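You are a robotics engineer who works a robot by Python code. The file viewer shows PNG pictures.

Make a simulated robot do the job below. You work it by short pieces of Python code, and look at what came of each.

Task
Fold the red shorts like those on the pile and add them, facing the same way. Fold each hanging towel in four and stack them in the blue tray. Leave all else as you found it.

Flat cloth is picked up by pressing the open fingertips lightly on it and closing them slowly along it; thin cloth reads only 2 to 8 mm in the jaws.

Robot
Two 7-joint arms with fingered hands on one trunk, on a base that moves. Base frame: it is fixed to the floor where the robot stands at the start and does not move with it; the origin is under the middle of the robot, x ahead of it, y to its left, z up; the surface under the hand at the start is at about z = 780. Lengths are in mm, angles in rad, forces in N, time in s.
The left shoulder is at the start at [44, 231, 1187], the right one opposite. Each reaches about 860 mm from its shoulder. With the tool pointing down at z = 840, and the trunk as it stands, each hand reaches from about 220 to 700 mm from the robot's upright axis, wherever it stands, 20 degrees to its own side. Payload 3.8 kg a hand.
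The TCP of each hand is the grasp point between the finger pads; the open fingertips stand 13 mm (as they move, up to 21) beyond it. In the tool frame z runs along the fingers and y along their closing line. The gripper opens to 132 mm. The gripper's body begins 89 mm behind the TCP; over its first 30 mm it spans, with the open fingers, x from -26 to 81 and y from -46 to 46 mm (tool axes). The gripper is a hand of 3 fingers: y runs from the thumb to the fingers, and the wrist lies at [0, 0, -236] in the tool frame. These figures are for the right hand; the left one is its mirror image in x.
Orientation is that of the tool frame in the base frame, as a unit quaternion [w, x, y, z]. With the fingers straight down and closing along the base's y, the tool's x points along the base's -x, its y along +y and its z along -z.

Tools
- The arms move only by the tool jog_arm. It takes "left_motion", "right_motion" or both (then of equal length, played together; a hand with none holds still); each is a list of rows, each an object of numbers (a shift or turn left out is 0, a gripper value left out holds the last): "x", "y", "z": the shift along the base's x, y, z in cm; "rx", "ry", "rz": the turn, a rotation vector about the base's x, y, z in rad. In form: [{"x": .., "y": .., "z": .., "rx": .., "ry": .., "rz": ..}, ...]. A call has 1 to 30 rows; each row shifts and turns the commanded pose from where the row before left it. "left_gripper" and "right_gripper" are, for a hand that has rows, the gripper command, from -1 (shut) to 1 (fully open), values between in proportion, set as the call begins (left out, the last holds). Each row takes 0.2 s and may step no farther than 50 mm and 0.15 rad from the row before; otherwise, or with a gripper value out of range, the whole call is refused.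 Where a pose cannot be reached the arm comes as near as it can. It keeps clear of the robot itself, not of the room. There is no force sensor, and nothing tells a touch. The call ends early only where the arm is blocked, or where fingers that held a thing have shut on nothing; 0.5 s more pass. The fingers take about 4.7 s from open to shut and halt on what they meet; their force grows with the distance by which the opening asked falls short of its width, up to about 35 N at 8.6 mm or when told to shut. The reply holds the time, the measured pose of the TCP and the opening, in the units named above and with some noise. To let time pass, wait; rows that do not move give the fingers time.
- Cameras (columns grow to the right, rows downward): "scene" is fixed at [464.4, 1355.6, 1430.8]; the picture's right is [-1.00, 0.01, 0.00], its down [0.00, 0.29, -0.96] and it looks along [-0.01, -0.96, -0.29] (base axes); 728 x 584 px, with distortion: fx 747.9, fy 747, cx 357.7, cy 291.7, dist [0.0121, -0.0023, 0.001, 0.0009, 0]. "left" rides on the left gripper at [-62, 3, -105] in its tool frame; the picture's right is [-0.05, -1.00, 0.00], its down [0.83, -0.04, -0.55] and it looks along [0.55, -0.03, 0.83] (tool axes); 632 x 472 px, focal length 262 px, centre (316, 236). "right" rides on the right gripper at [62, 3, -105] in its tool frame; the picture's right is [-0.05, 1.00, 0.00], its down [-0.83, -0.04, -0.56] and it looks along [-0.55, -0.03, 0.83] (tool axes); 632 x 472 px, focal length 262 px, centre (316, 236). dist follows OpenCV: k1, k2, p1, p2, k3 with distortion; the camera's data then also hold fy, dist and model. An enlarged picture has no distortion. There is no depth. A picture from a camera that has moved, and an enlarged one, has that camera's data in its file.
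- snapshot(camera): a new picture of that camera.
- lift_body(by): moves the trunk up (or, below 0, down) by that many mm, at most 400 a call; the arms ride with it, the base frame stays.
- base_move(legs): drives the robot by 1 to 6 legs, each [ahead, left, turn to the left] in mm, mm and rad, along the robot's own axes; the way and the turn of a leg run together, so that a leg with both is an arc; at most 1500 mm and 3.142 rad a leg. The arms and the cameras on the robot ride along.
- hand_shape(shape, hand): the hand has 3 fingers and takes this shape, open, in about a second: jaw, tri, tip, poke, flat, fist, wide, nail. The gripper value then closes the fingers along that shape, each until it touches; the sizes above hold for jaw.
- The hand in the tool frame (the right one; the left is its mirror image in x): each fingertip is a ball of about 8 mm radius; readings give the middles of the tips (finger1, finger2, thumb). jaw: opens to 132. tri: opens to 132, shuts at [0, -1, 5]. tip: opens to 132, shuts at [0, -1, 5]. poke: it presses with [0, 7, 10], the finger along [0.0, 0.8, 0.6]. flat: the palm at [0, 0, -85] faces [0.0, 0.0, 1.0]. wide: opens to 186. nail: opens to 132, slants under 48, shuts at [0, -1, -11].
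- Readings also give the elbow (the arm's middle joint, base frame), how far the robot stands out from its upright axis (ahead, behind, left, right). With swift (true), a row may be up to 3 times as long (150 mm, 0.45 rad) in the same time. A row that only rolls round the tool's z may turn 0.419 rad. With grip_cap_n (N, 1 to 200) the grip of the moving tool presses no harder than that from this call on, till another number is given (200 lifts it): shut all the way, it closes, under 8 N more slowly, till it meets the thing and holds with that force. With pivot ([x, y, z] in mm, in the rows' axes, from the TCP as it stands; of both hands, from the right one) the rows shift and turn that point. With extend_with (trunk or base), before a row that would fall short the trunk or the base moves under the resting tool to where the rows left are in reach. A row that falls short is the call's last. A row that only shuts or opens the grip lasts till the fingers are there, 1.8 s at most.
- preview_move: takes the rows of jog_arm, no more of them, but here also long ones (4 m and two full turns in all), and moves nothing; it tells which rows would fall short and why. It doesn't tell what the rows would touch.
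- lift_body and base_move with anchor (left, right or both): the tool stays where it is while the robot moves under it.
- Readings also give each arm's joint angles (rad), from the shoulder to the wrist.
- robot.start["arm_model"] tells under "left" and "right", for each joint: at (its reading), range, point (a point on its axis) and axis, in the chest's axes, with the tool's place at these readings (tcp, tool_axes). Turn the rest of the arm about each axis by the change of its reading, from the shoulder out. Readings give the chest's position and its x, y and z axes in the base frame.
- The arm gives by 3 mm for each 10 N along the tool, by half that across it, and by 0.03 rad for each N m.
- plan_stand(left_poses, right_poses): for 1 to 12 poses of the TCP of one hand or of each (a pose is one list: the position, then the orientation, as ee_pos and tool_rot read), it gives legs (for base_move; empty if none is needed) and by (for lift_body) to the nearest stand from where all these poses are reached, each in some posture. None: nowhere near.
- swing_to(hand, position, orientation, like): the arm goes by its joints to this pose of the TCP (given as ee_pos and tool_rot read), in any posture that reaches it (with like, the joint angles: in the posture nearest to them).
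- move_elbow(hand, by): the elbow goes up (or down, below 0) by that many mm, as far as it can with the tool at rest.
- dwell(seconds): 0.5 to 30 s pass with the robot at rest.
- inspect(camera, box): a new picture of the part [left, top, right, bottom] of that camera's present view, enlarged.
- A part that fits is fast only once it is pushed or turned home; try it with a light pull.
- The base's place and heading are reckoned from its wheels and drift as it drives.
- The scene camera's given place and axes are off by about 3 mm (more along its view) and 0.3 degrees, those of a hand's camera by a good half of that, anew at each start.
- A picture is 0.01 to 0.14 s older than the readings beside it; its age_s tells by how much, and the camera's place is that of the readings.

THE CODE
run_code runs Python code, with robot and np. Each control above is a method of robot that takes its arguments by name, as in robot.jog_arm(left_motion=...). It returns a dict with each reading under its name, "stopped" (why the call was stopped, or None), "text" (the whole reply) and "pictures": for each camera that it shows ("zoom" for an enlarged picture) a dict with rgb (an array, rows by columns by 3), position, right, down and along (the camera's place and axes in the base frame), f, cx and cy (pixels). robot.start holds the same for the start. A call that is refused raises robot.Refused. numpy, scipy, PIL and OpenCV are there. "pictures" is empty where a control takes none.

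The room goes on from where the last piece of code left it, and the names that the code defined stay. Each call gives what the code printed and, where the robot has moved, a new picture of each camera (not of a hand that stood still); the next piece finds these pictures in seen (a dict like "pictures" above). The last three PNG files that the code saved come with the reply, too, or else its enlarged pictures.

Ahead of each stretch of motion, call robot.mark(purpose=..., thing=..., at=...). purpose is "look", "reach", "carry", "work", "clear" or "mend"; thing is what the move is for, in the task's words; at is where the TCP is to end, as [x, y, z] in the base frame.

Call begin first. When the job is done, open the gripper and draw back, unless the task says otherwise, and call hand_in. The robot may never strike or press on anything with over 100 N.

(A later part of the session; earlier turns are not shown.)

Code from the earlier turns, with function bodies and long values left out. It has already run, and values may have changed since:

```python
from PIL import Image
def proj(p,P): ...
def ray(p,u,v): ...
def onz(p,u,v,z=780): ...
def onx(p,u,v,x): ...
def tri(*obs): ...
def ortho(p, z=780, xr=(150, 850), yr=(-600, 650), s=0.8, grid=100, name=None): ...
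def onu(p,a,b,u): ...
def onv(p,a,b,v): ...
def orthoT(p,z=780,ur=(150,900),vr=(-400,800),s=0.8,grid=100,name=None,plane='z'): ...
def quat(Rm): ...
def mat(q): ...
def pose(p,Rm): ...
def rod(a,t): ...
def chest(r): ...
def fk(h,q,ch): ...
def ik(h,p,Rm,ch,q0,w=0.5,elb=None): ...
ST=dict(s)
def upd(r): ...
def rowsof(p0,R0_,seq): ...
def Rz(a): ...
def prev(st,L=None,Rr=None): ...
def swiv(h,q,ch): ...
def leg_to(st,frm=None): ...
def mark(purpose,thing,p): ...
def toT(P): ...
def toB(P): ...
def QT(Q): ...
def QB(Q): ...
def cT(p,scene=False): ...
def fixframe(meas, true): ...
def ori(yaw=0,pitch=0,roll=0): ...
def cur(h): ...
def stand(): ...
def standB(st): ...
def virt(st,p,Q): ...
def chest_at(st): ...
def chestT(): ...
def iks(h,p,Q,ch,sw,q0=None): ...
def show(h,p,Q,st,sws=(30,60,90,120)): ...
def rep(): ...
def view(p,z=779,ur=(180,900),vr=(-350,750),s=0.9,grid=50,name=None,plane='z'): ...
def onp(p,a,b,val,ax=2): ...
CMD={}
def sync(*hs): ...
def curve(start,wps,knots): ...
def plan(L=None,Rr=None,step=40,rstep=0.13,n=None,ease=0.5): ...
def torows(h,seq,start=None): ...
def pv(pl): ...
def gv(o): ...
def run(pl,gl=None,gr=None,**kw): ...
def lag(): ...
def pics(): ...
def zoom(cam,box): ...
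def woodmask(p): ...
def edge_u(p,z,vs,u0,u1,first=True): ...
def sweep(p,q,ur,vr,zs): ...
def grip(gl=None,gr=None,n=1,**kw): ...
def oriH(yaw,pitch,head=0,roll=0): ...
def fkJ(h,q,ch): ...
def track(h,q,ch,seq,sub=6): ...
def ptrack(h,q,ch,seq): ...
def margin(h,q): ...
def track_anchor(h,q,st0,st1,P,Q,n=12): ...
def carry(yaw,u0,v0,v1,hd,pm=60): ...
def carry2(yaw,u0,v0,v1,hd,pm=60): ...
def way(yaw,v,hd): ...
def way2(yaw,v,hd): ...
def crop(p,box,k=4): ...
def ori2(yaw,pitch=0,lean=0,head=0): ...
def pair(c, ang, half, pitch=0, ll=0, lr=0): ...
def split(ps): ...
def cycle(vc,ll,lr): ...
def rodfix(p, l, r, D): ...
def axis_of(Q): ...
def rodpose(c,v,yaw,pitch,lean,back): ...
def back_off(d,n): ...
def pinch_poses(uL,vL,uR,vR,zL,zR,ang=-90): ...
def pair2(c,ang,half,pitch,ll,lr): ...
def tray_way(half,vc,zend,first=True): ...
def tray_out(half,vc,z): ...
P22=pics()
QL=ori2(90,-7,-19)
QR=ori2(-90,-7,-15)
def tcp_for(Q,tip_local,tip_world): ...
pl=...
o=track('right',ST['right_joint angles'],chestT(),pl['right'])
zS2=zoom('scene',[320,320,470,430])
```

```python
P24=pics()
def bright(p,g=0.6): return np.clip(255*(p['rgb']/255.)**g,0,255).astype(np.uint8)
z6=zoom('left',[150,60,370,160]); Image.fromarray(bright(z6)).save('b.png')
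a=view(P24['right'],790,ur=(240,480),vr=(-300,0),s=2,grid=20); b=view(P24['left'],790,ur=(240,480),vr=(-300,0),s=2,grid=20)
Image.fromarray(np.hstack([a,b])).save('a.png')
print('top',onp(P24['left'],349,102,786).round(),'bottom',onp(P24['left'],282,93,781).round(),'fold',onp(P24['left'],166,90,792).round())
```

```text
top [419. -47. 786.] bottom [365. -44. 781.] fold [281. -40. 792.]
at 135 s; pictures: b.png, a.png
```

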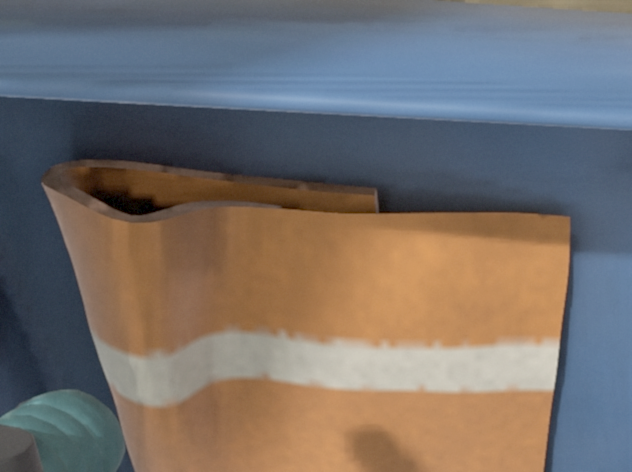

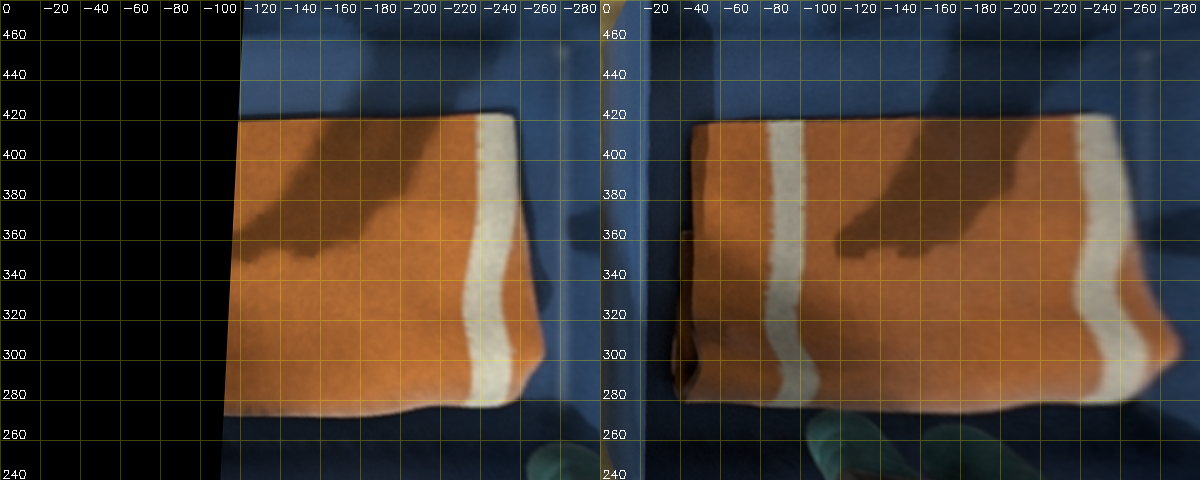

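```python
print('left end, top edge',[onp(z6,*p,-47,1).round()[[0,2]].tolist() for p in [(570,217),(400,213),(300,210),(230,206),(180,214),(130,221),(85,205),(43,183),(70,162),(200,172),(378,190)]])
print('kink',tri((zS2,408,184),(P24['right'],228,204),(P24['left'],247,274)),tri((P24['right'],228,204),(P24['left'],247,274)))
zr=zoom('right',[170,140,360,230]); zl=zoom('left',[205,235,345,285])
Image.fromarray(bright(zr,0.8)).save('a.png');Image.fromarray(bright(zl,0.8)).save('b.png')
a=view(zS2,-245,ur=(770,870),vr=(240,480),plane='v',s=3,grid=10,name='c.png')
```

```text
left end, top edge [[418.0, 789.0], [371.0, 790.0], [344.0, 790.0], [325.0, 788.0], [313.0, 794.0], [302.0, 799.0], [288.0, 790.0], [273.0, 777.0], [276.0, 761.0], [313.0, 765.0], [364.0, 774.0]]
kink (array([ 318.732, -249.739,  815.792]), [11.9, 5.0, 7.1]) (array([ 311.33 , -254.175,  812.643]), [0.9, 0.9])
at 135 s; pictures: a.png, b.png, c.png
```

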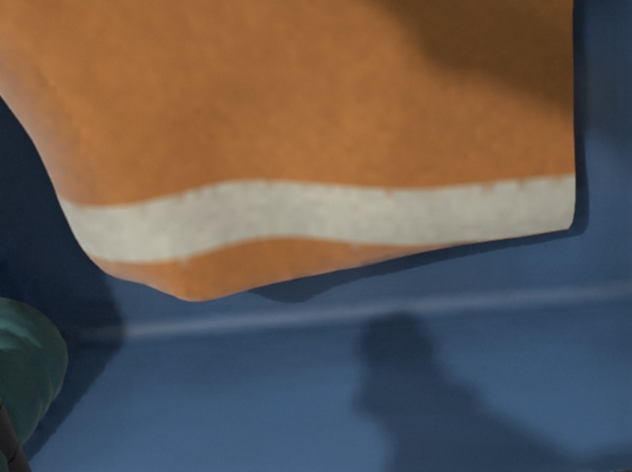

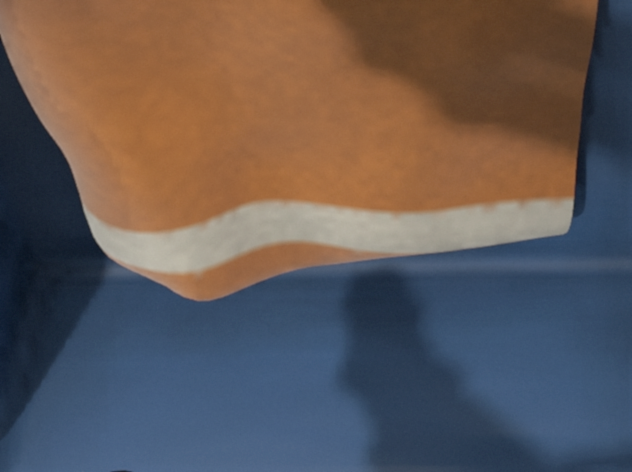

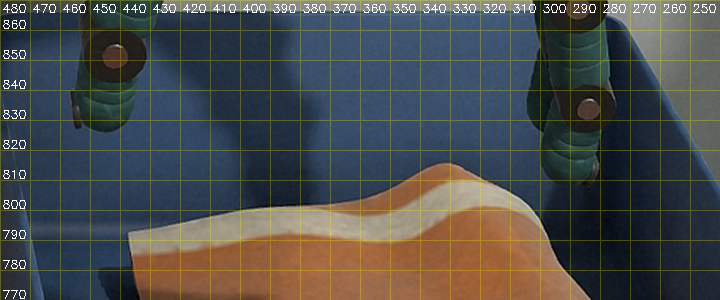

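```python
mark('mend','orange towel',[329,-220,807])
QL=ori2(90,6,-18); QR=ori2(-90,6,-15)
Lw=[([336,-66,865],QL),([329,-78,808],QL)]; Rw=[([336,-208,865],QR),([329,-220,808],QR)]
pl=plan(L=Lw,Rr=Rw,step=18); print(pv(pl))
o=track('right',ST['right_joint angles'],chestT(),pl['right']); ev=min(a['vmin'] for a in o); print('elbow v',ev)
if 'every row' in pv(pl) and ev>-275:
    r=run(pl,gl=104,gr=104); lag(); print(toT(ST['right_elbow']).round())
    if all((cur(h)[0]-CMD[h][0])[2]<2.5 for h in CMD):
        r=grip(0,0,n=2); lag()
    zS2=zoom('scene',[320,300,490,430])
```

```text
9 rows: every row is in reach
elbow v -275.5536505064704
at 135 s; pictures: scene
```

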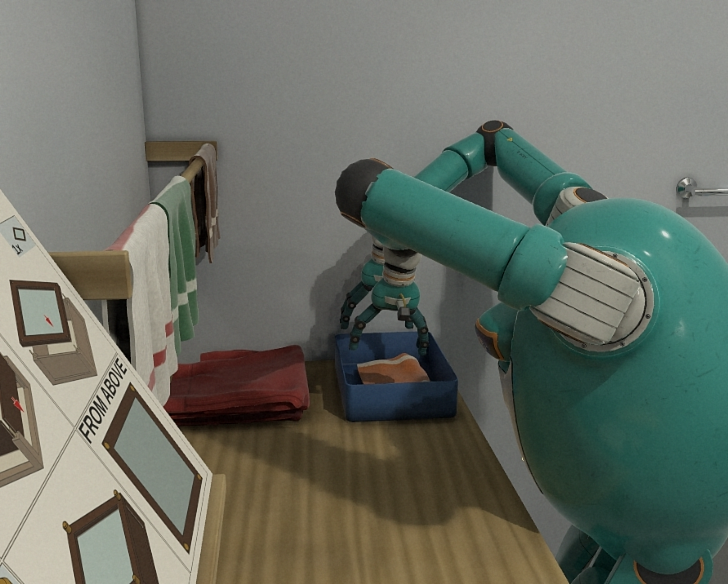

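```python
ze=zoom('scene',[440,95,550,185])
E=toT(ST['right_elbow']); print(E,proj(ze,[E,E+[43,0,0],E+[0,0,43]]).round())
print([onp(P24['right'],*p,778).round() for p in [(412,222),(440,218)]],[onp(P22['right'],*p,778).round() for p in [(330,223),(358,217),(512,187)]])
Image.fromarray(ze['rgb']).save('a.png')
```

```text
[ 135.545 -257.42  1286.1  ] [[391. 286.]
 [262. 287.]
 [398. 151.]]
[array([ 516., -334.,  778.]), array([ 551., -331.,  778.])] [array([ 495., -334.,  778.]), array([ 544., -333.,  778.]), array([ 853., -336.,  778.])]
at 135 s; pictures: a.png
```

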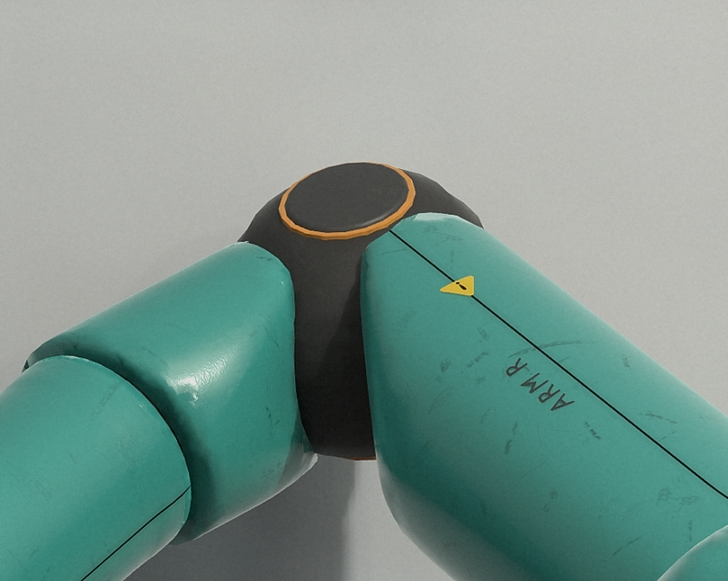

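```python
S4=(100,320,-22.2); ch=chest_at(S4)
def tray_way(half,vc,zend,uend=350):
    return [pair([470,vc,960],0,half,15,-20,-15),pair([520,vc,935],0,half,25,-20,-15),pair([508,vc,900],0,half,28,-20,-15),pair([450,vc,885],0,half,26,-20,-15),pair([392,vc,max(850,zend+25)],0,half,20,-20,-15),pair([uend,vc,zend],0,half,12,-20,-15)]
Lw,Rw=split([pair([329,-149,808],0,71,6,-18,-15)]+tray_way(71,-149,810)+[pair([335,-149,820],0,71,5,-20,-15)])
ptrack('left',ST['left_joint angles'],ch,Lw); ptrack('right',ST['right_joint angles'],ch,Rw)
print(prev(S4,L=Lw,Rr=Rw))
```

```text
l [329. -78. 808.] err 0 [ 2.05 -0.17 -1.83  1.18 -1.57  0.82  2.22] E [ 399.  239. 1177.] W [ 306.   -5. 1032.] sw 57
l [470. -78. 960.] err 0 [ 2.22  0.12 -1.73  1.2  -1.46  0.96  1.92] E [ 447.  287. 1261.] W [ 413.    3. 1174.] sw 56
l [520. -78. 935.] err 0 [ 2.2   0.08 -1.85  1.16 -1.6   0.91  1.96] E [ 442.  279. 1249.] W [ 426.    3. 1136.] sw 50
l [508. -78. 900.] err 0 [ 2.19  0.02 -1.92  1.18 -1.7   0.88  2.1 ] E [ 431.  266. 1235.] W [ 404.    3. 1096.] sw 47
l [450. -78. 885.] err 0 [ 2.21 -0.04 -1.9   1.25 -1.72  0.9   2.24] E [ 413.  254. 1236.] W [ 353.    3. 1085.] sw 46
l [392. -78. 850.] err 0 [ 2.17 -0.11 -1.88  1.26 -1.72  0.88  2.33] E [ 401.  243. 1216.] W [ 316.    3. 1059.] sw 50
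l [350. -78. 810.] err 0 [ 2.08 -0.16 -1.87  1.22 -1.7   0.82  2.33] E [ 400.  239. 1184.] W [ 304.    3. 1027.] sw 54
l [335. -78. 820.] err 0 [ 2.05 -0.11 -1.8   1.24 -1.61  0.8   2.24] E [ 414.  248. 1182.] W [ 316.    3. 1041.] sw 59
r [ 329. -220.  808.] err 0 [ 1.85  1.52 -2.2   2.06 -2.02  0.88 -2.41] E [ 100. -230. 1241.] W [ 305. -159. 1035.] sw 51
r [ 470. -220.  960.] err 0 [ 2.11  1.42 -2.02  1.82 -1.64  1.03 -2.65] E [ 136. -209. 1287.] W [ 411. -159. 1181.] sw 61
r [ 520. -220.  935.] err 0 [ 2.01  1.35 -2.01  1.77 -1.81  0.82 -2.49] E [ 158. -208. 1271.] W [ 424. -159. 1142.] sw 59
r [ 508. -220.  900.] err 0 [ 1.94  1.38 -2.04  1.84 -2.01  0.73 -2.32] E [ 151. -215. 1256.] W [ 401. -159. 1102.] sw 57
r [ 450. -220.  885.] err 0 [ 1.92  1.51 -2.07  1.99 -2.11  0.75 -2.28] E [ 109. -225. 1255.] W [ 350. -159. 1090.] sw 58
r [ 392. -220.  850.] err 0 [ 1.88  1.56 -2.13  2.07 -2.15  0.78 -2.29] E [  89. -229. 1248.] W [ 314. -159. 1065.] sw 55
r [ 350. -220.  810.] err 0 [ 1.83  1.53 -2.18  2.06 -2.12  0.81 -2.32] E [  97. -230. 1239.] W [ 303. -159. 1033.] sw 52
r [ 335. -220.  820.] err 0 [ 1.89  1.52 -2.2   2.05 -1.95  0.91 -2.46] E [ 103. -228. 1247.] W [ 315. -159. 1047.] sw 52
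every row is in reach
at 135 s; pictures: scene
```

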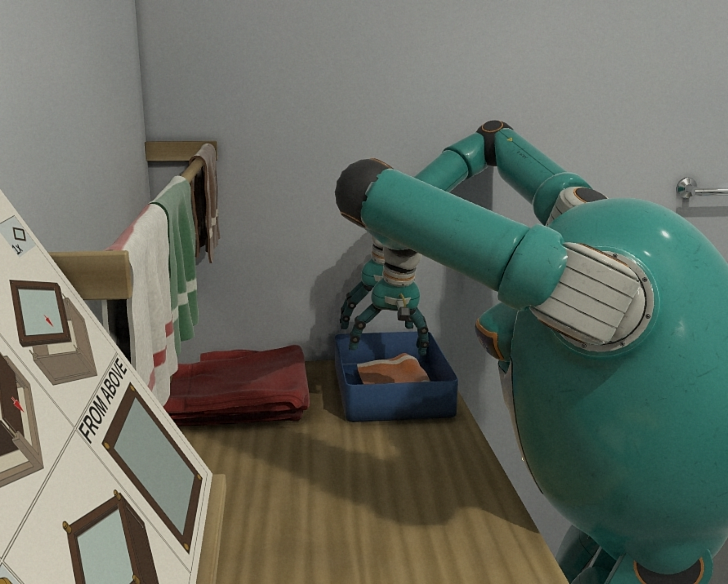

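```python
r=upd(robot.base_move(legs=[leg_to(S4)])); print(r['stopped']); sync()
QL=ori2(90,6,-18); QR=ori2(-90,6,-15)
pl=plan(L=[([334,-70,868],QL)],Rr=[([334,-212,868],QR)],step=25); print(pv(pl))
if 'every row' in pv(pl): r=run(pl,gl=104,gr=104)
rep()
```

```text
None
5 rows: every row is in reach
t 138.4 stand [103.8 321.6 -22.1] stopped None chest z 1156.4
left [334.1 -70.9 868.2] z [ 0.1  -0.3  -0.95] y [-0.99 -0.   -0.1 ] open 102.3 q [ 2.16 -0.05 -1.75  1.32 -1.51  0.88  2.23] E [ 415.  249. 1221.] sw 57
right [ 334.4 -212.8  867.7] z [ 0.1  -0.25 -0.96] y [0.99 0.   0.1 ] open 101.0 q [ 1.97  1.62 -2.12  2.14 -1.88  1.03 -2.52] E [  72. -231. 1258.] sw 59
at 138 s; pictures: scene, right, left
```

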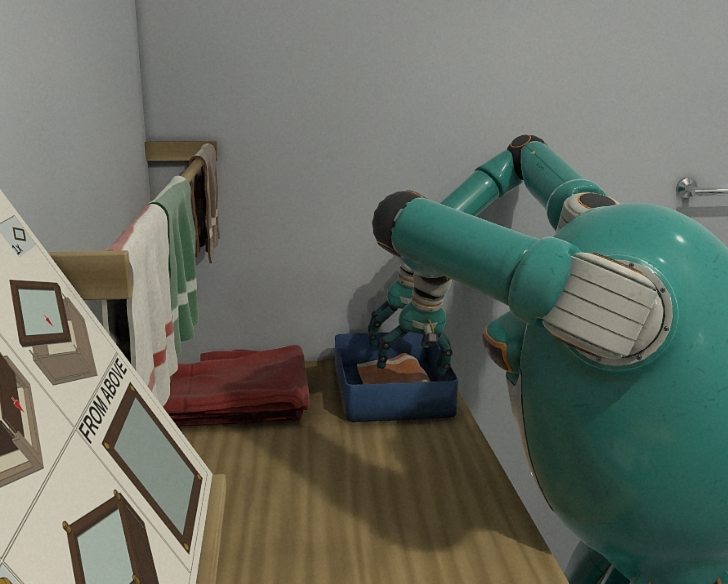

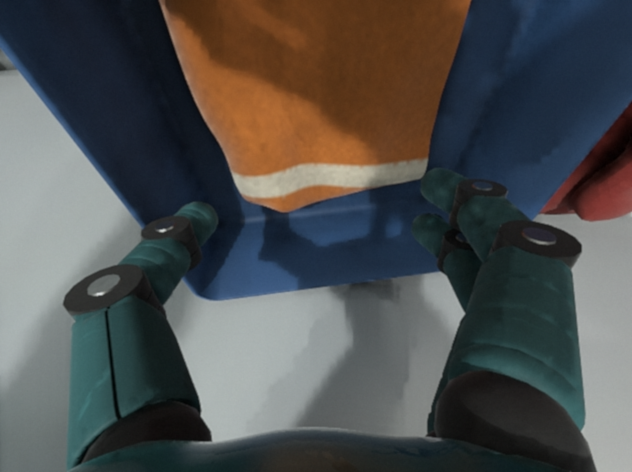

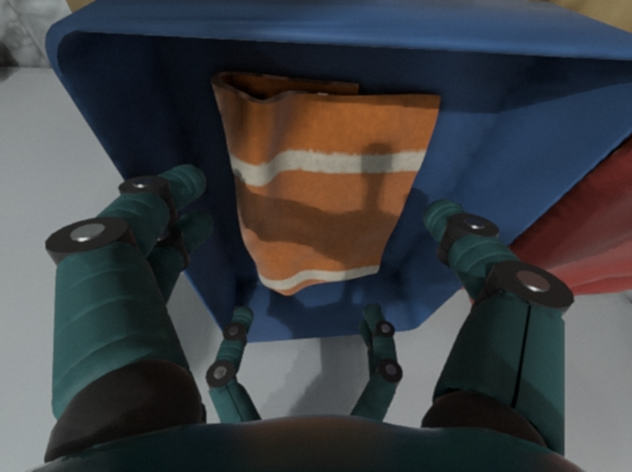

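```python
P25=pics()
a=view(P25['right'],798,ur=(220,480),vr=(-300,0),s=2,grid=20); b=view(P25['left'],798,ur=(220,480),vr=(-300,0),s=2,grid=20)
c=view(P25['right'],850,ur=(220,480),vr=(-300,0),s=2,grid=20); d=view(P25['left'],850,ur=(220,480),vr=(-300,0),s=2,grid=20)
Image.fromarray(np.vstack([np.hstack([a,b]),np.hstack([c,d])])).save('a.png')
```

```text
at 138 s; pictures: a.png
```

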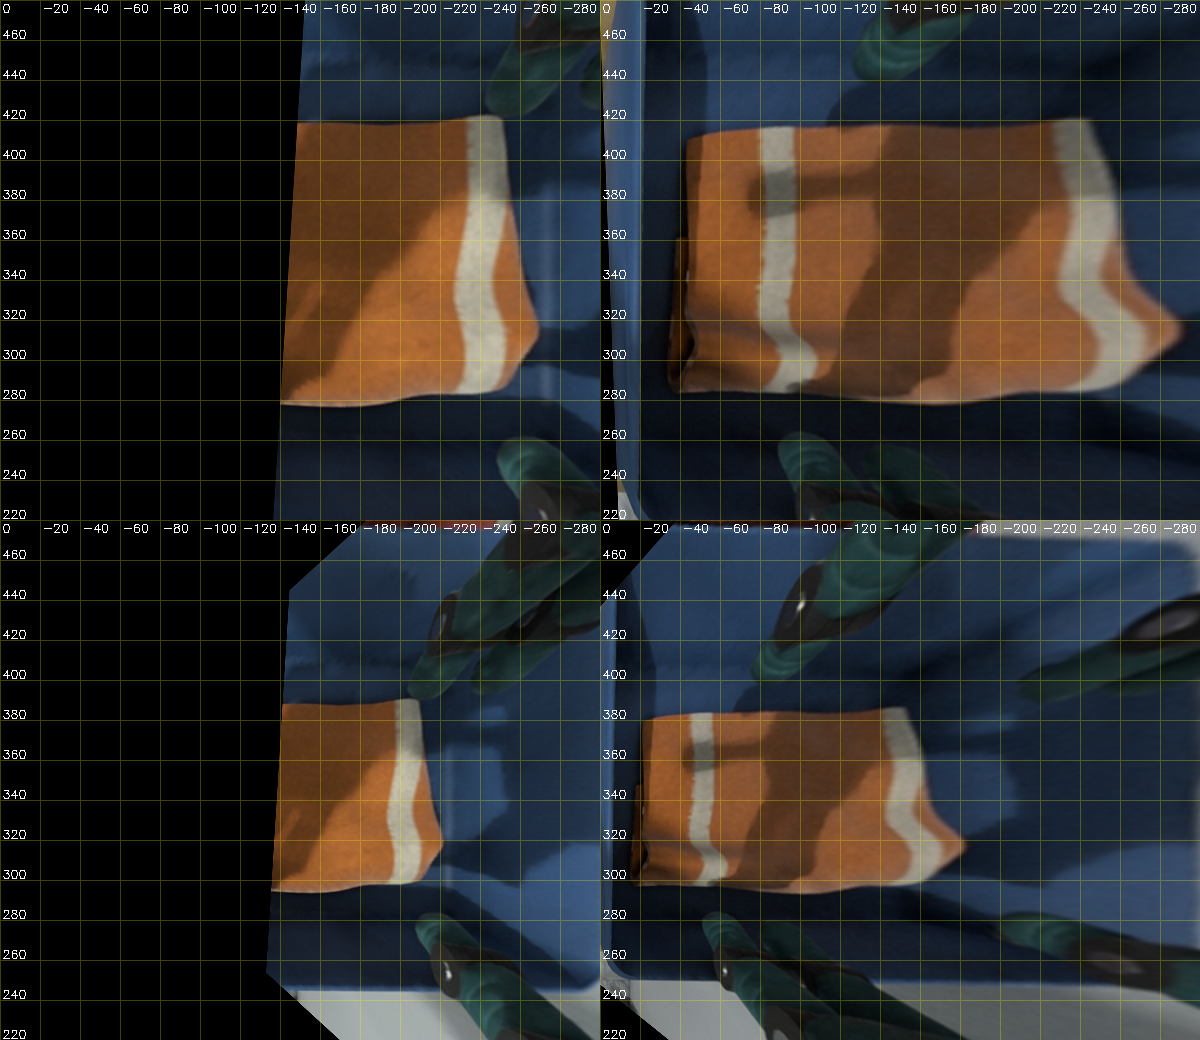

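```python
rep()
```

```text
t 138.4 stand [103.8 321.6 -22.1] stopped None chest z 1156.4
left [334.1 -70.9 868.2] z [ 0.1  -0.3  -0.95] y [-0.99 -0.   -0.1 ] open 102.3 q [ 2.16 -0.05 -1.75  1.32 -1.51  0.88  2.23] E [ 415.  249. 1221.] sw 57
right [ 334.4 -212.8  867.7] z [ 0.1  -0.25 -0.96] y [0.99 0.   0.1 ] open 101.0 q [ 1.97  1.62 -2.12  2.14 -1.88  1.03 -2.52] E [  72. -231. 1258.] sw 59
at 138 s; pictures: none, as the robot has not moved
```

```python
pl_=cT(robot.snapshot(camera='left')['pictures']['left'],False)
pr_=cT(robot.snapshot(camera='right')['pictures']['right'],False)
ps_=cT(robot.snapshot(camera='scene')['pictures']['scene'],True)
Image.fromarray(np.hstack([pl_['rgb'],pr_['rgb']])).save('a.png')
a=view(pl_,z=800,ur=(200,520),vr=(-330,30),s=1.8); b=view(pr_,z=800,ur=(200,520),vr=(-330,30),s=1.8)
Image.fromarray(np.hstack([a,b])).save('b.png')
Image.fromarray(ps_['rgb']).save('c.png')
print(pl_['position'],pr_['position'])
```

```text
[321.926  20.269 947.7  ] [ 327.597 -126.232  953.6  ]
at 138 s; pictures: a.png, b.png, c.png
```

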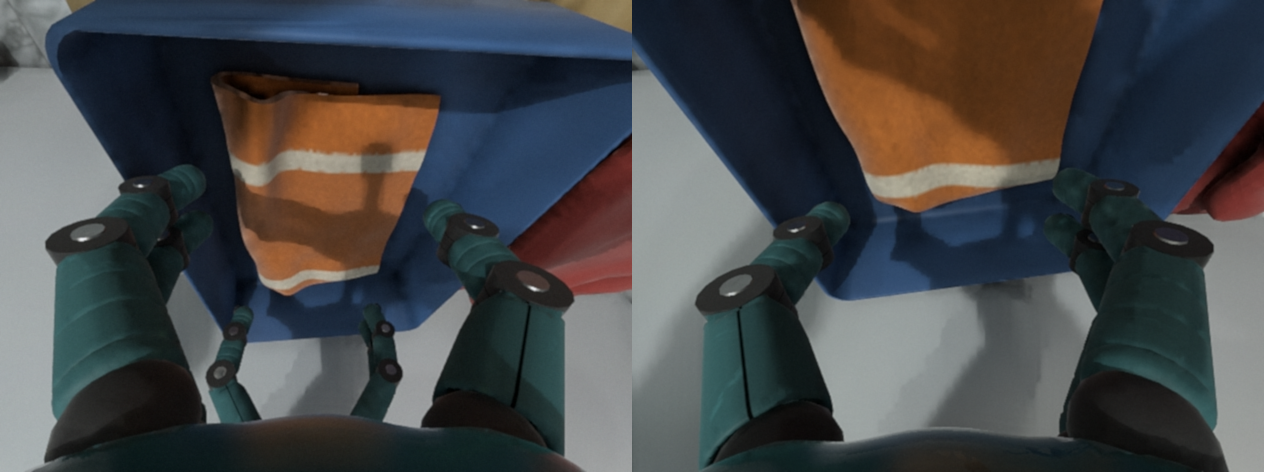

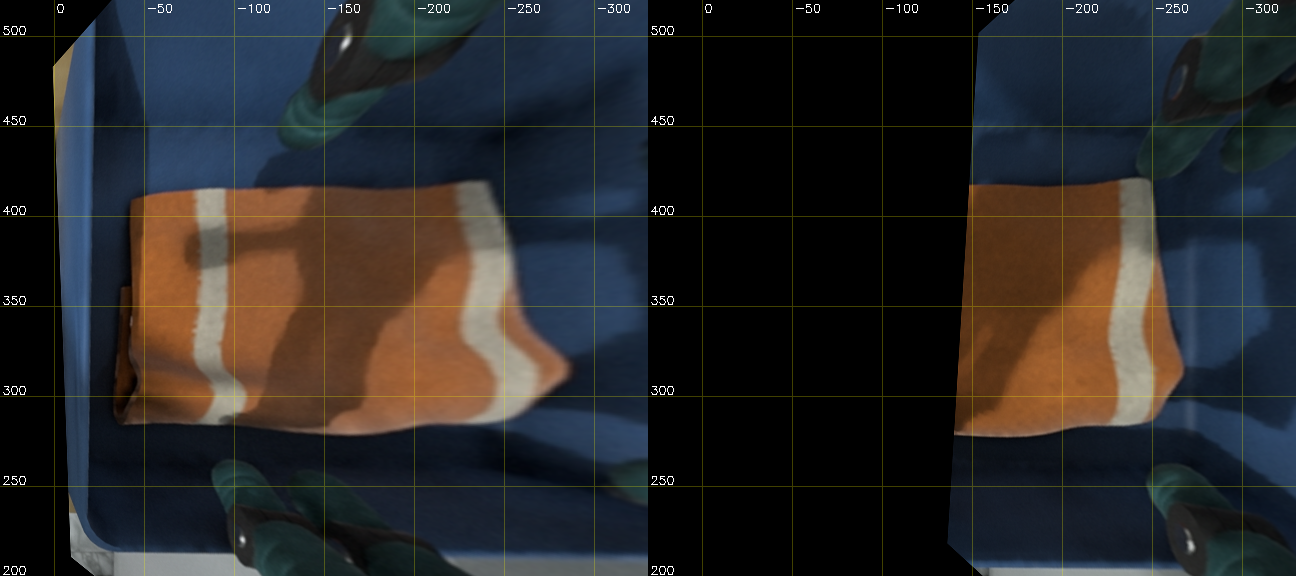

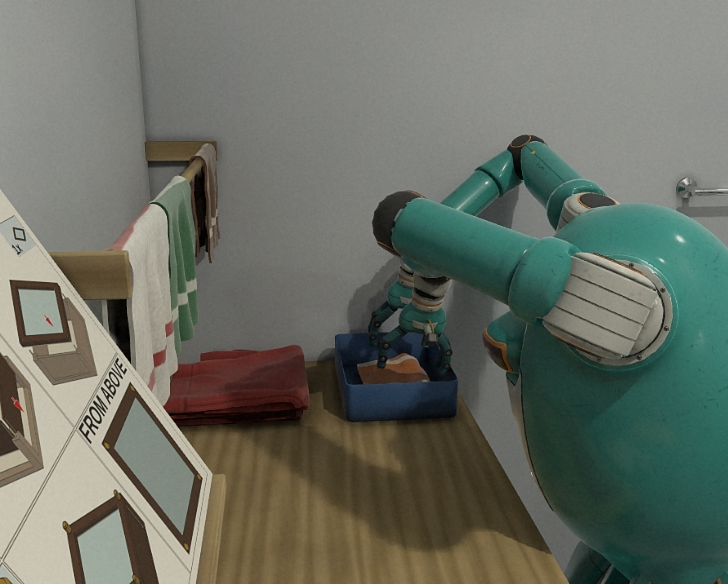

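```python
QL=ori2(90,6,-18); QR=ori2(-90,6,-15)
mark('mend','orange towel',[329,-78,808])
p=plan(L=[(np.array([329,-78,808.]),QL)],Rr=[(np.array([329,-220,808.]),QR)],step=20)
print(pv(p))
run(p); lag(); rep()
```

```text
4 rows: every row is in reach
left lag [-0.5 -0.5 -0.3] rot [0.005 0.001 0.001] open 102.3 tips [[-11.9, 59.5, 5.4], [12.0, 59.6, 4.6], [-0.1, -61.0, 4.4]]
right lag [ 0.3 -0.6 -0.4] rot [0.006 0.001 0.001] open 101.3 tips [[12.3, 59.9, 6.1], [-11.4, 60.3, 5.0], [0.0, -60.8, 4.0]]
t 139.8 stand [103.8 321.6 -22.1] stopped None chest z 1157.5
left [328.5 -78.5 807.7] z [ 0.1  -0.3  -0.95] y [-0.99 -0.   -0.1 ] open 102.3 q [ 2.05 -0.16 -1.83  1.19 -1.57  0.82  2.23] E [ 400.  237. 1177.] sw 58
right [ 329.3 -220.6  807.6] z [ 0.1  -0.25 -0.96] y [0.99 0.   0.1 ] open 101.3 q [ 1.83  1.52 -2.17  2.06 -2.01  0.88 -2.42] E [  98. -233. 1239.] sw 52
at 140 s; pictures: scene, right, left
```

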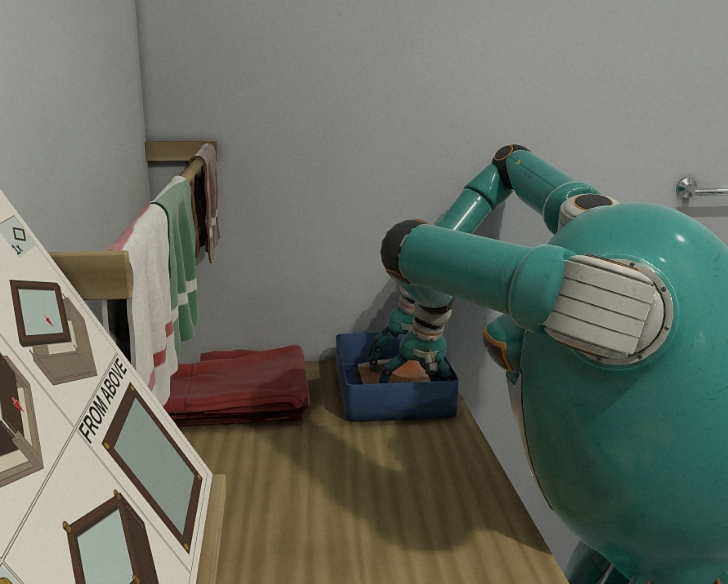

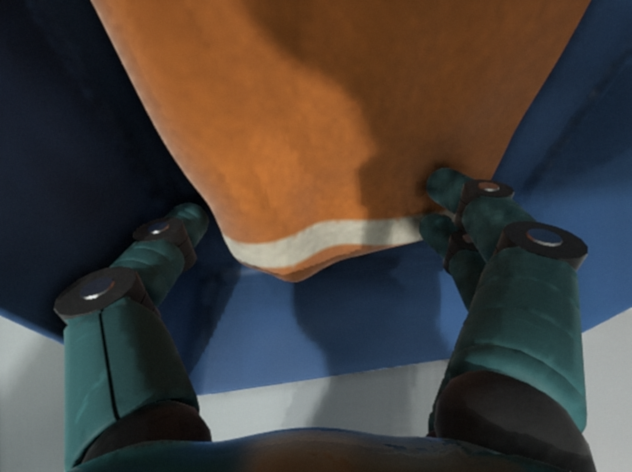

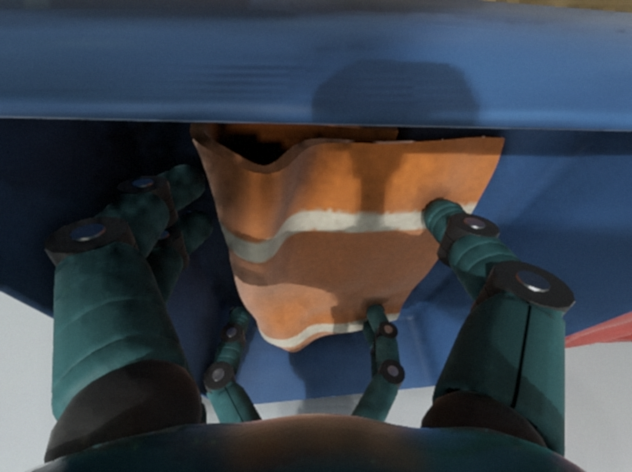

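```python
def lin(h,d,prof): return [(CMD[h][0]+np.array(d,float)*f,CMD[h][1]) for f in prof]
prof=np.concatenate([np.zeros(4),np.linspace(0,1,11)[1:],np.ones(3)])
mark('mend','orange towel',[316,-78,807])
p={h:lin(h,[-13,0,-1],prof) for h in('left','right')}
run(p,gl=0,gr=0); 
if max(ST['left_opening'],ST['right_opening'])>16: grip(0,0,n=1)
lag(); rep()
```

```text
[] None
left lag [-0.  -0.3  0. ] rot [ 0.002  0.001 -0.   ] open 2.6 tips [[-12.2, 4.8, 5.9], [11.9, 6.2, 5.8], [-0.3, -14.1, 4.2]]
right lag [2.4 0.2 1.4] rot [ 0.005 -0.005 -0.001] open 17.8 tips [[12.3, 9.0, 4.5], [-11.7, 4.5, 4.0], [-0.2, -22.9, 3.1]]
t 148.0 stand [103.9 321.6 -22.1] stopped None chest z 1157.5
left [316.  -78.3 807. ] z [ 0.1  -0.31 -0.95] y [-0.99  0.   -0.1 ] open 2.6 q [ 2.06 -0.18 -1.83  1.2  -1.58  0.82  2.26] E [ 395.  233. 1177.] sw 58
right [ 318.4 -219.8  808.4] z [ 0.11 -0.25 -0.96] y [ 0.99 -0.    0.11] open 17.8 q [ 1.82  1.56 -2.17  2.09 -2.04  0.88 -2.41] E [  88. -234. 1239.] sw 52
at 148 s; pictures: scene, right, left
```

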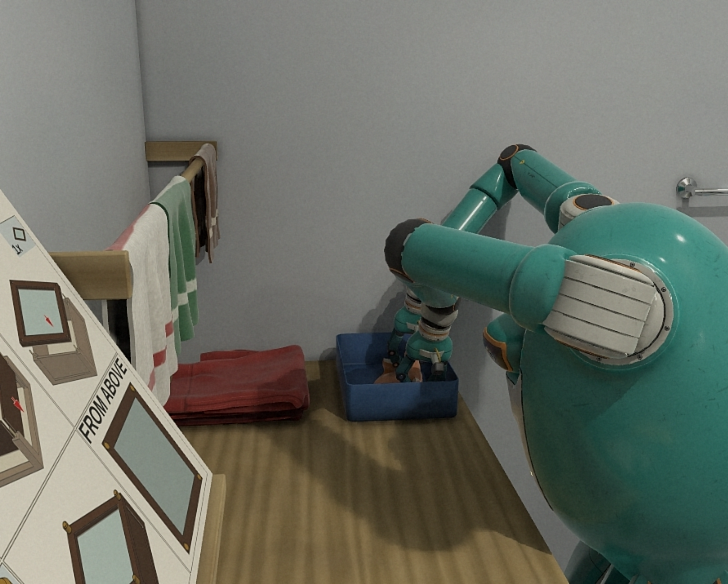

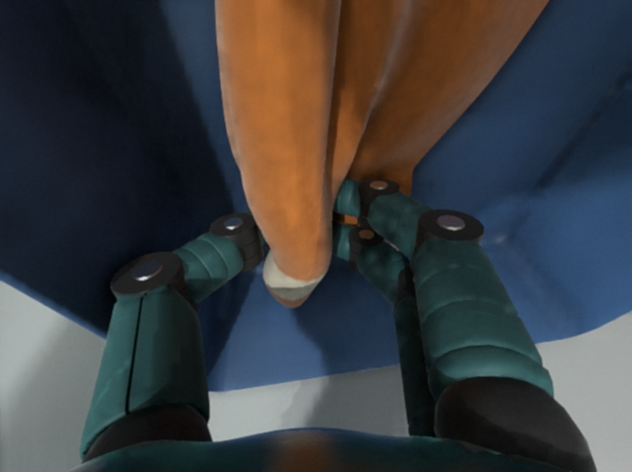

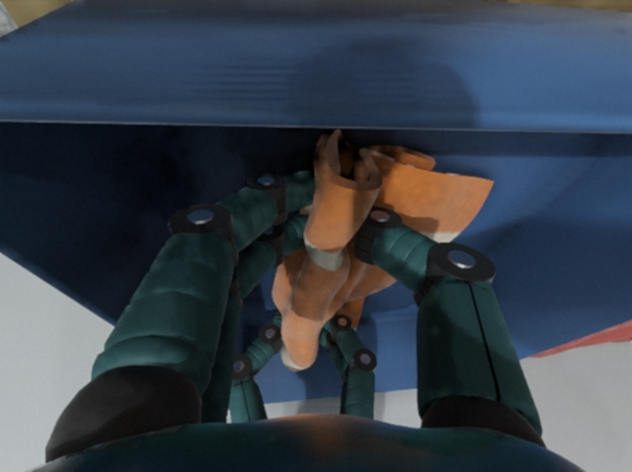

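```python
z1=zoom('right',[190,60,470,330]); z2=zoom('left',[230,110,510,390]); z3=zoom('scene',[330,310,470,430])
Image.fromarray(bright(z1['rgb']) if False else z1['rgb']).save('a.png'); Image.fromarray(z2['rgb']).save('b.png'); Image.fromarray(z3['rgb']).save('c.png')
```

```text
at 148 s; pictures: a.png, b.png, c.png
```

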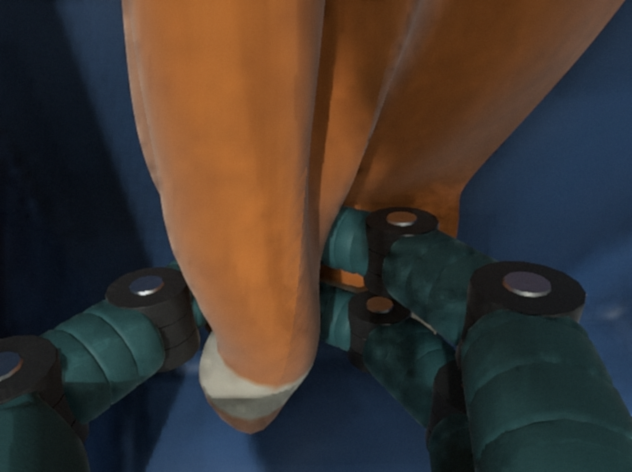

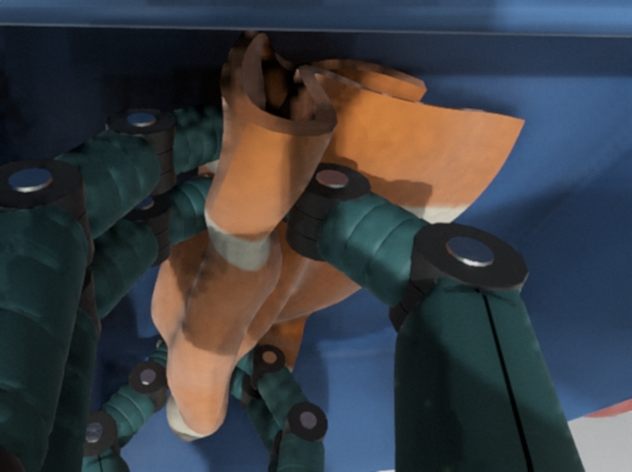

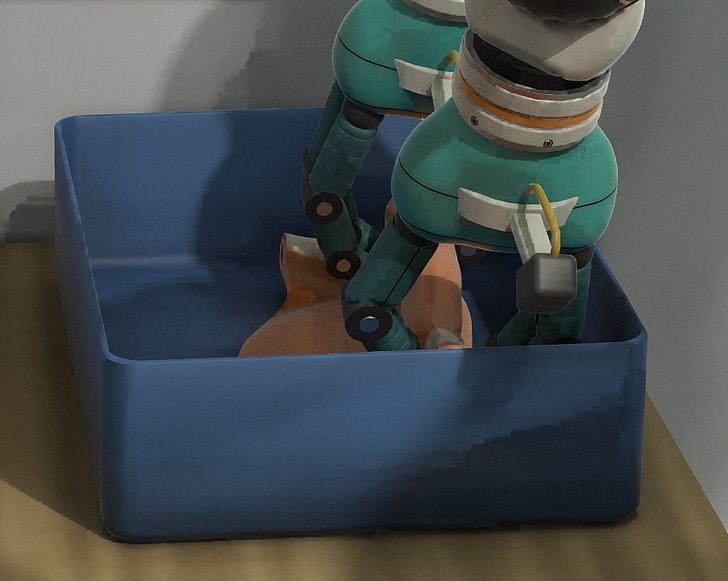

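```python
vc=-149; half=70.7
mark('mend','orange towel',[400,vc+half,985])
L,Rr=split([pair([325,vc,860],0,half,7,-18,-15),pair([355,vc,935],0,half,8,-19,-15),pair([400,vc,985],0,half,10,-20,-15)])
p=plan(L,Rr,step=30); s=pv(p); print(s)
if 'every row' in s: run(p)
lag(); rep()
z3=zoom('scene',[310,230,480,400]); Image.fromarray(z3['rgb']).save('c.png')
```

```text
7 rows: every row is in reach
left lag [ 0.2 -1.2 -0.2] rot [ 0.002 -0.    -0.003] open 2.6 tips [[-12.5, 4.7, 4.8], [12.4, 6.8, 5.5], [-0.3, -14.1, 4.2]]
right lag [ 0.1 -0.5  0. ] rot [-0.001  0.002 -0.001] open 17.2 tips [[12.0, 7.3, 4.2], [-12.0, 5.5, 5.6], [-0.2, -22.9, 3.1]]
t 150.0 stand [103.8 321.6 -22.1] stopped None chest z 1156.8
left [400.2 -79.5 984.8] z [ 0.16 -0.34 -0.93] y [-0.98  0.   -0.17] open 2.6 q [ 2.28  0.12 -1.63  1.3  -1.41  1.01  2.02] E [ 435.  282. 1279.] sw 58
right [ 400.1 -220.2  985. ] z [ 0.17 -0.26 -0.95] y [ 0.99 -0.    0.17] open 17.2 q [ 2.17  1.6  -1.98  1.99 -1.61  1.22 -2.7 ] E [  80. -220. 1288.] sw 67
at 150 s; pictures: scene, right, left, c.png
```

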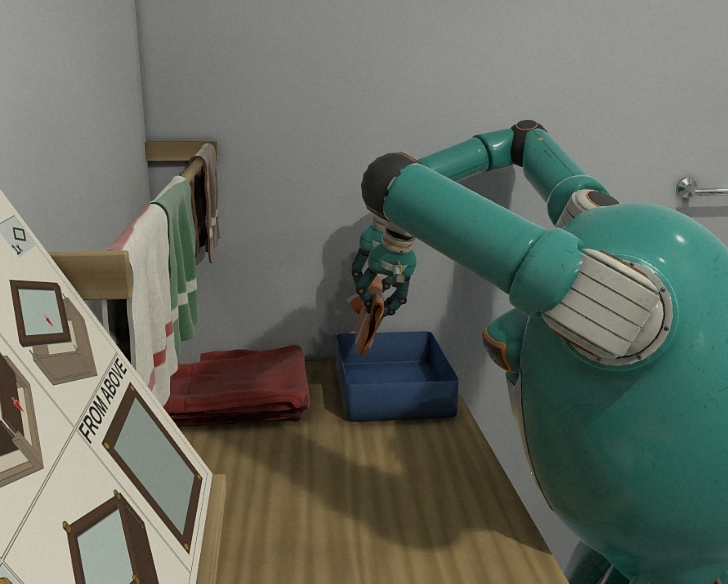

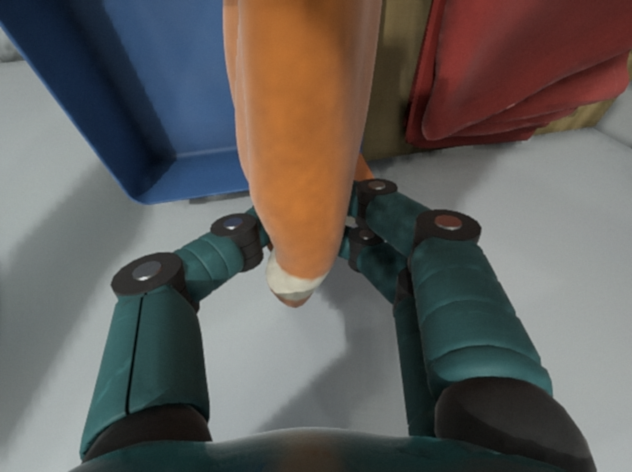

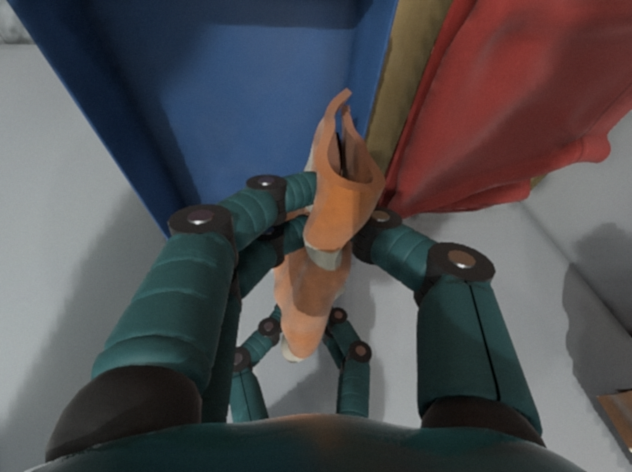

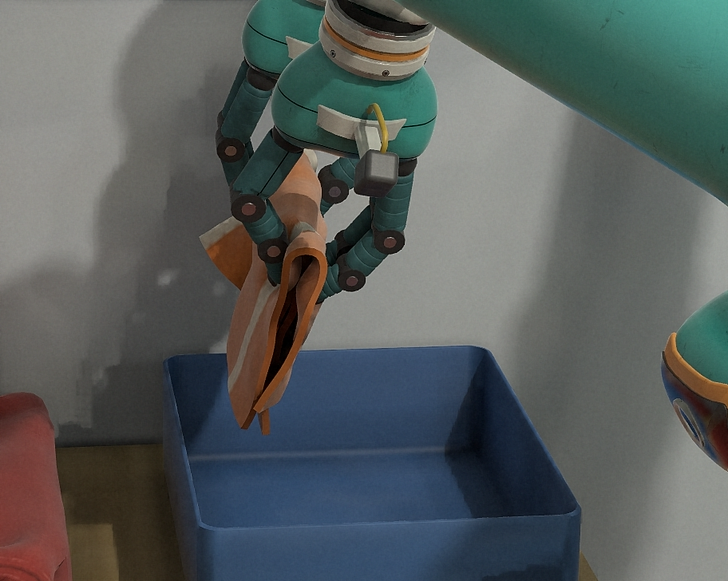

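```python
P=pics()
z3=zoom('scene',[340,265,410,365]); Image.fromarray(z3['rgb']).save('c.png')
z1=zoom('right',[200,0,440,330]); Image.fromarray(z1['rgb']).save('a.png')
z2=zoom('left',[240,70,420,380]); Image.fromarray(z2['rgb']).save('b.png')
print(z3['rgb'].shape,z1['rgb'].shape,z2['rgb'].shape)
print('ridge R',tri((P['right'],293,305),(P['left'],293,360),(P['scene'],383.5,265.5)))
```

```text
(581, 728, 3) (472, 632, 3) (472, 632, 3)
ridge R (array([ 382.063, -238.441, 1016.092]), [1.1, 4.9, 5.8])
at 150 s; pictures: c.png, a.png, b.png
```

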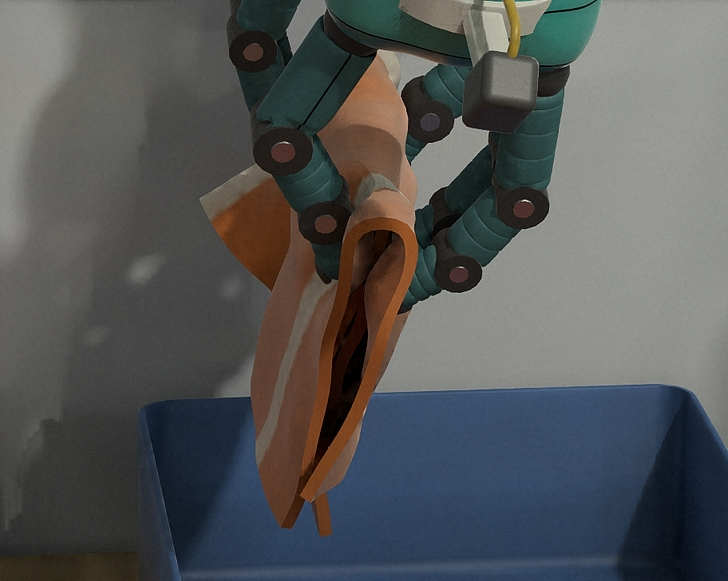

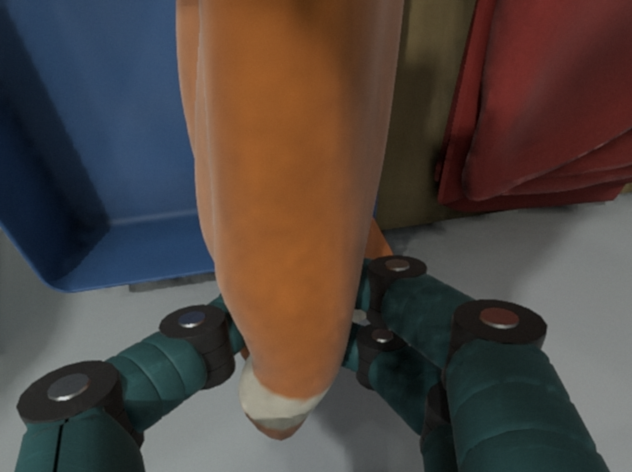

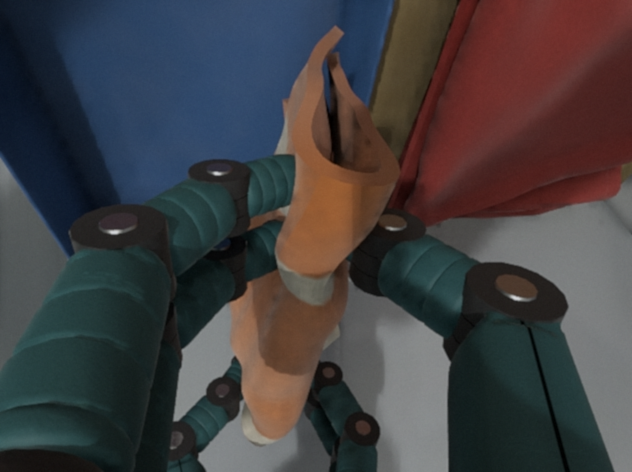

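```python
mark('mend','orange towel',[348,vc+half,812])
W=[pair([465,vc,968],0,half,16,-20,-15),pair([500,vc,938],0,half,22,-20,-15),pair([490,vc,902],0,half,26,-20,-15),pair([445,vc,884],0,half,26,-20,-15),pair([392,vc,850],0,half,21,-20,-15),pair([348,vc,812],0,half,14,-20,-15)]
L,Rr=split(W); p=plan(L,Rr,step=24); s=pv(p); print(s)
if 'every row' in s: run(p)
lag(); rep()
z3=zoom('scene',[320,290,480,430]); Image.fromarray(z3['rgb']).save('c.png')
```

```text
14 rows: every row is in reach
left lag [-0.7 -1.2  0. ] rot [ 0.003 -0.002 -0.001] open 3.0 tips [[-11.6, 4.3, 4.5], [12.4, 6.8, 5.5], [-0.3, -14.1, 4.2]]
right lag [ 0.2 -0.6  1. ] rot [ 0.    -0.003 -0.001] open 16.2 tips [[12.0, 7.3, 4.2], [-12.0, 5.5, 5.6], [0.6, -22.8, 2.6]]
t 153.6 stand [103.9 321.6 -22.1] stopped None chest z 1156.0
left [347.3 -79.5 812. ] z [ 0.23 -0.34 -0.91] y [-0.97  0.   -0.24] open 3.0 q [ 2.1  -0.17 -1.87  1.24 -1.73  0.85  2.37] E [ 396.  233. 1186.] sw 54
right [ 348.2 -220.3  813. ] z [ 0.24 -0.26 -0.94] y [ 0.97 -0.    0.24] open 16.2 q [ 1.79  1.57 -2.13  2.1  -2.18  0.81 -2.3 ] E [  83. -236. 1234.] sw 53
at 154 s; pictures: scene, right, left, c.png
```

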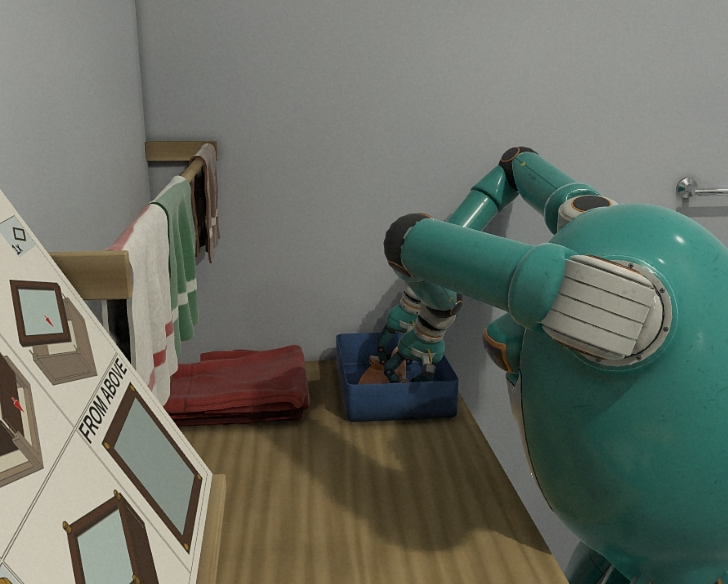

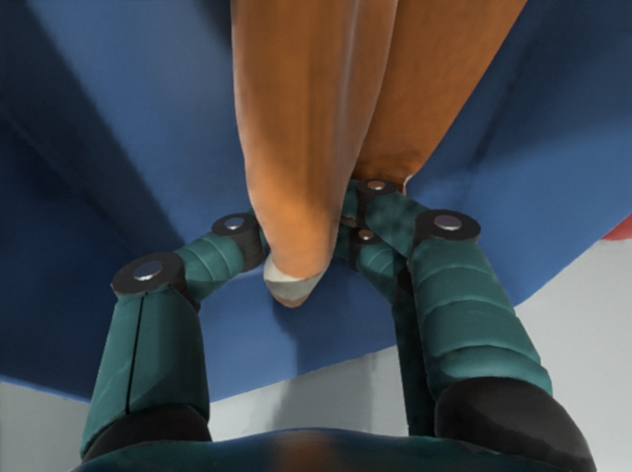

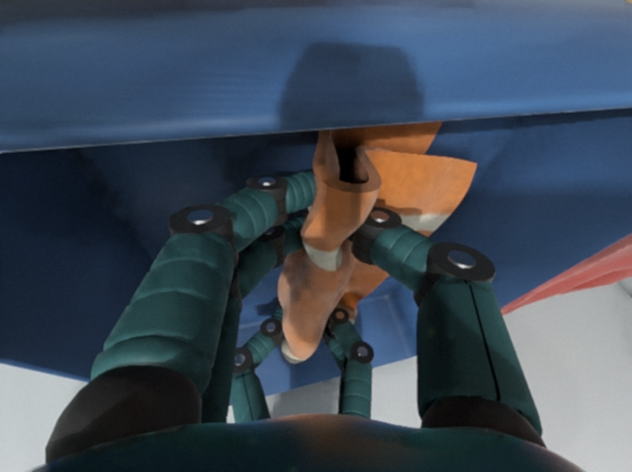

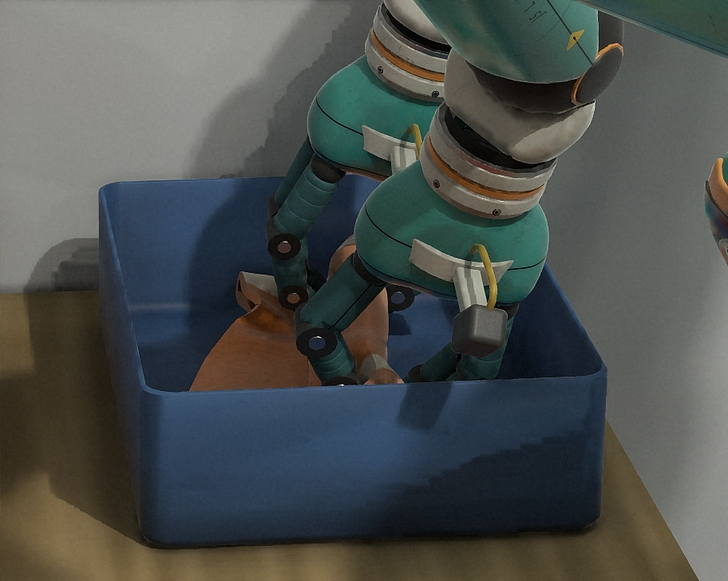

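```python
mark('mend','orange towel',[346,vc-half,809])
Q0=CMD['right'][1]; p0=CMD['right'][0]
p=plan(Rr=[(np.array([346,vc-half,808.]),ori2(-90,5,-15))],n=10)
run(p,gr=76); lag(); rep()
z3=zoom('scene',[320,290,480,430]); Image.fromarray(z3['rgb']).save('c.png')
Image.fromarray(robot.snapshot(camera='left')['pictures']['left']['rgb']).save('b.png')
```

```text
left lag [-0.3 -0.9  0.1] rot [ 0.003 -0.002 -0.001] open 3.0 tips [[-11.6, 4.3, 4.5], [12.4, 6.8, 5.5], [-0.3, -14.1, 4.2]]
right lag [ 0.9 -0.1  0.6] rot [-0.001 -0.001  0.   ] open 53.1 tips [[11.5, 34.9, 5.1], [-12.2, 34.2, 5.2], [0.0, -35.4, 4.1]]
t 155.9 stand [103.9 321.6 -22.1] stopped None chest z 1155.9
left [347.7 -79.2 812.1] z [ 0.23 -0.34 -0.91] y [-0.97  0.   -0.24] open 3.0 q [ 2.1  -0.17 -1.87  1.25 -1.73  0.85  2.37] E [ 396.  233. 1186.] sw 54
right [ 346.9 -219.8  808.6] z [ 0.09 -0.26 -0.96] y [1.   0.   0.09] open 53.1 q [ 1.83  1.48 -2.13  2.02 -1.96  0.92 -2.44] E [ 116. -232. 1235.] sw 53
at 156 s; pictures: scene, right, c.png, b.png
```

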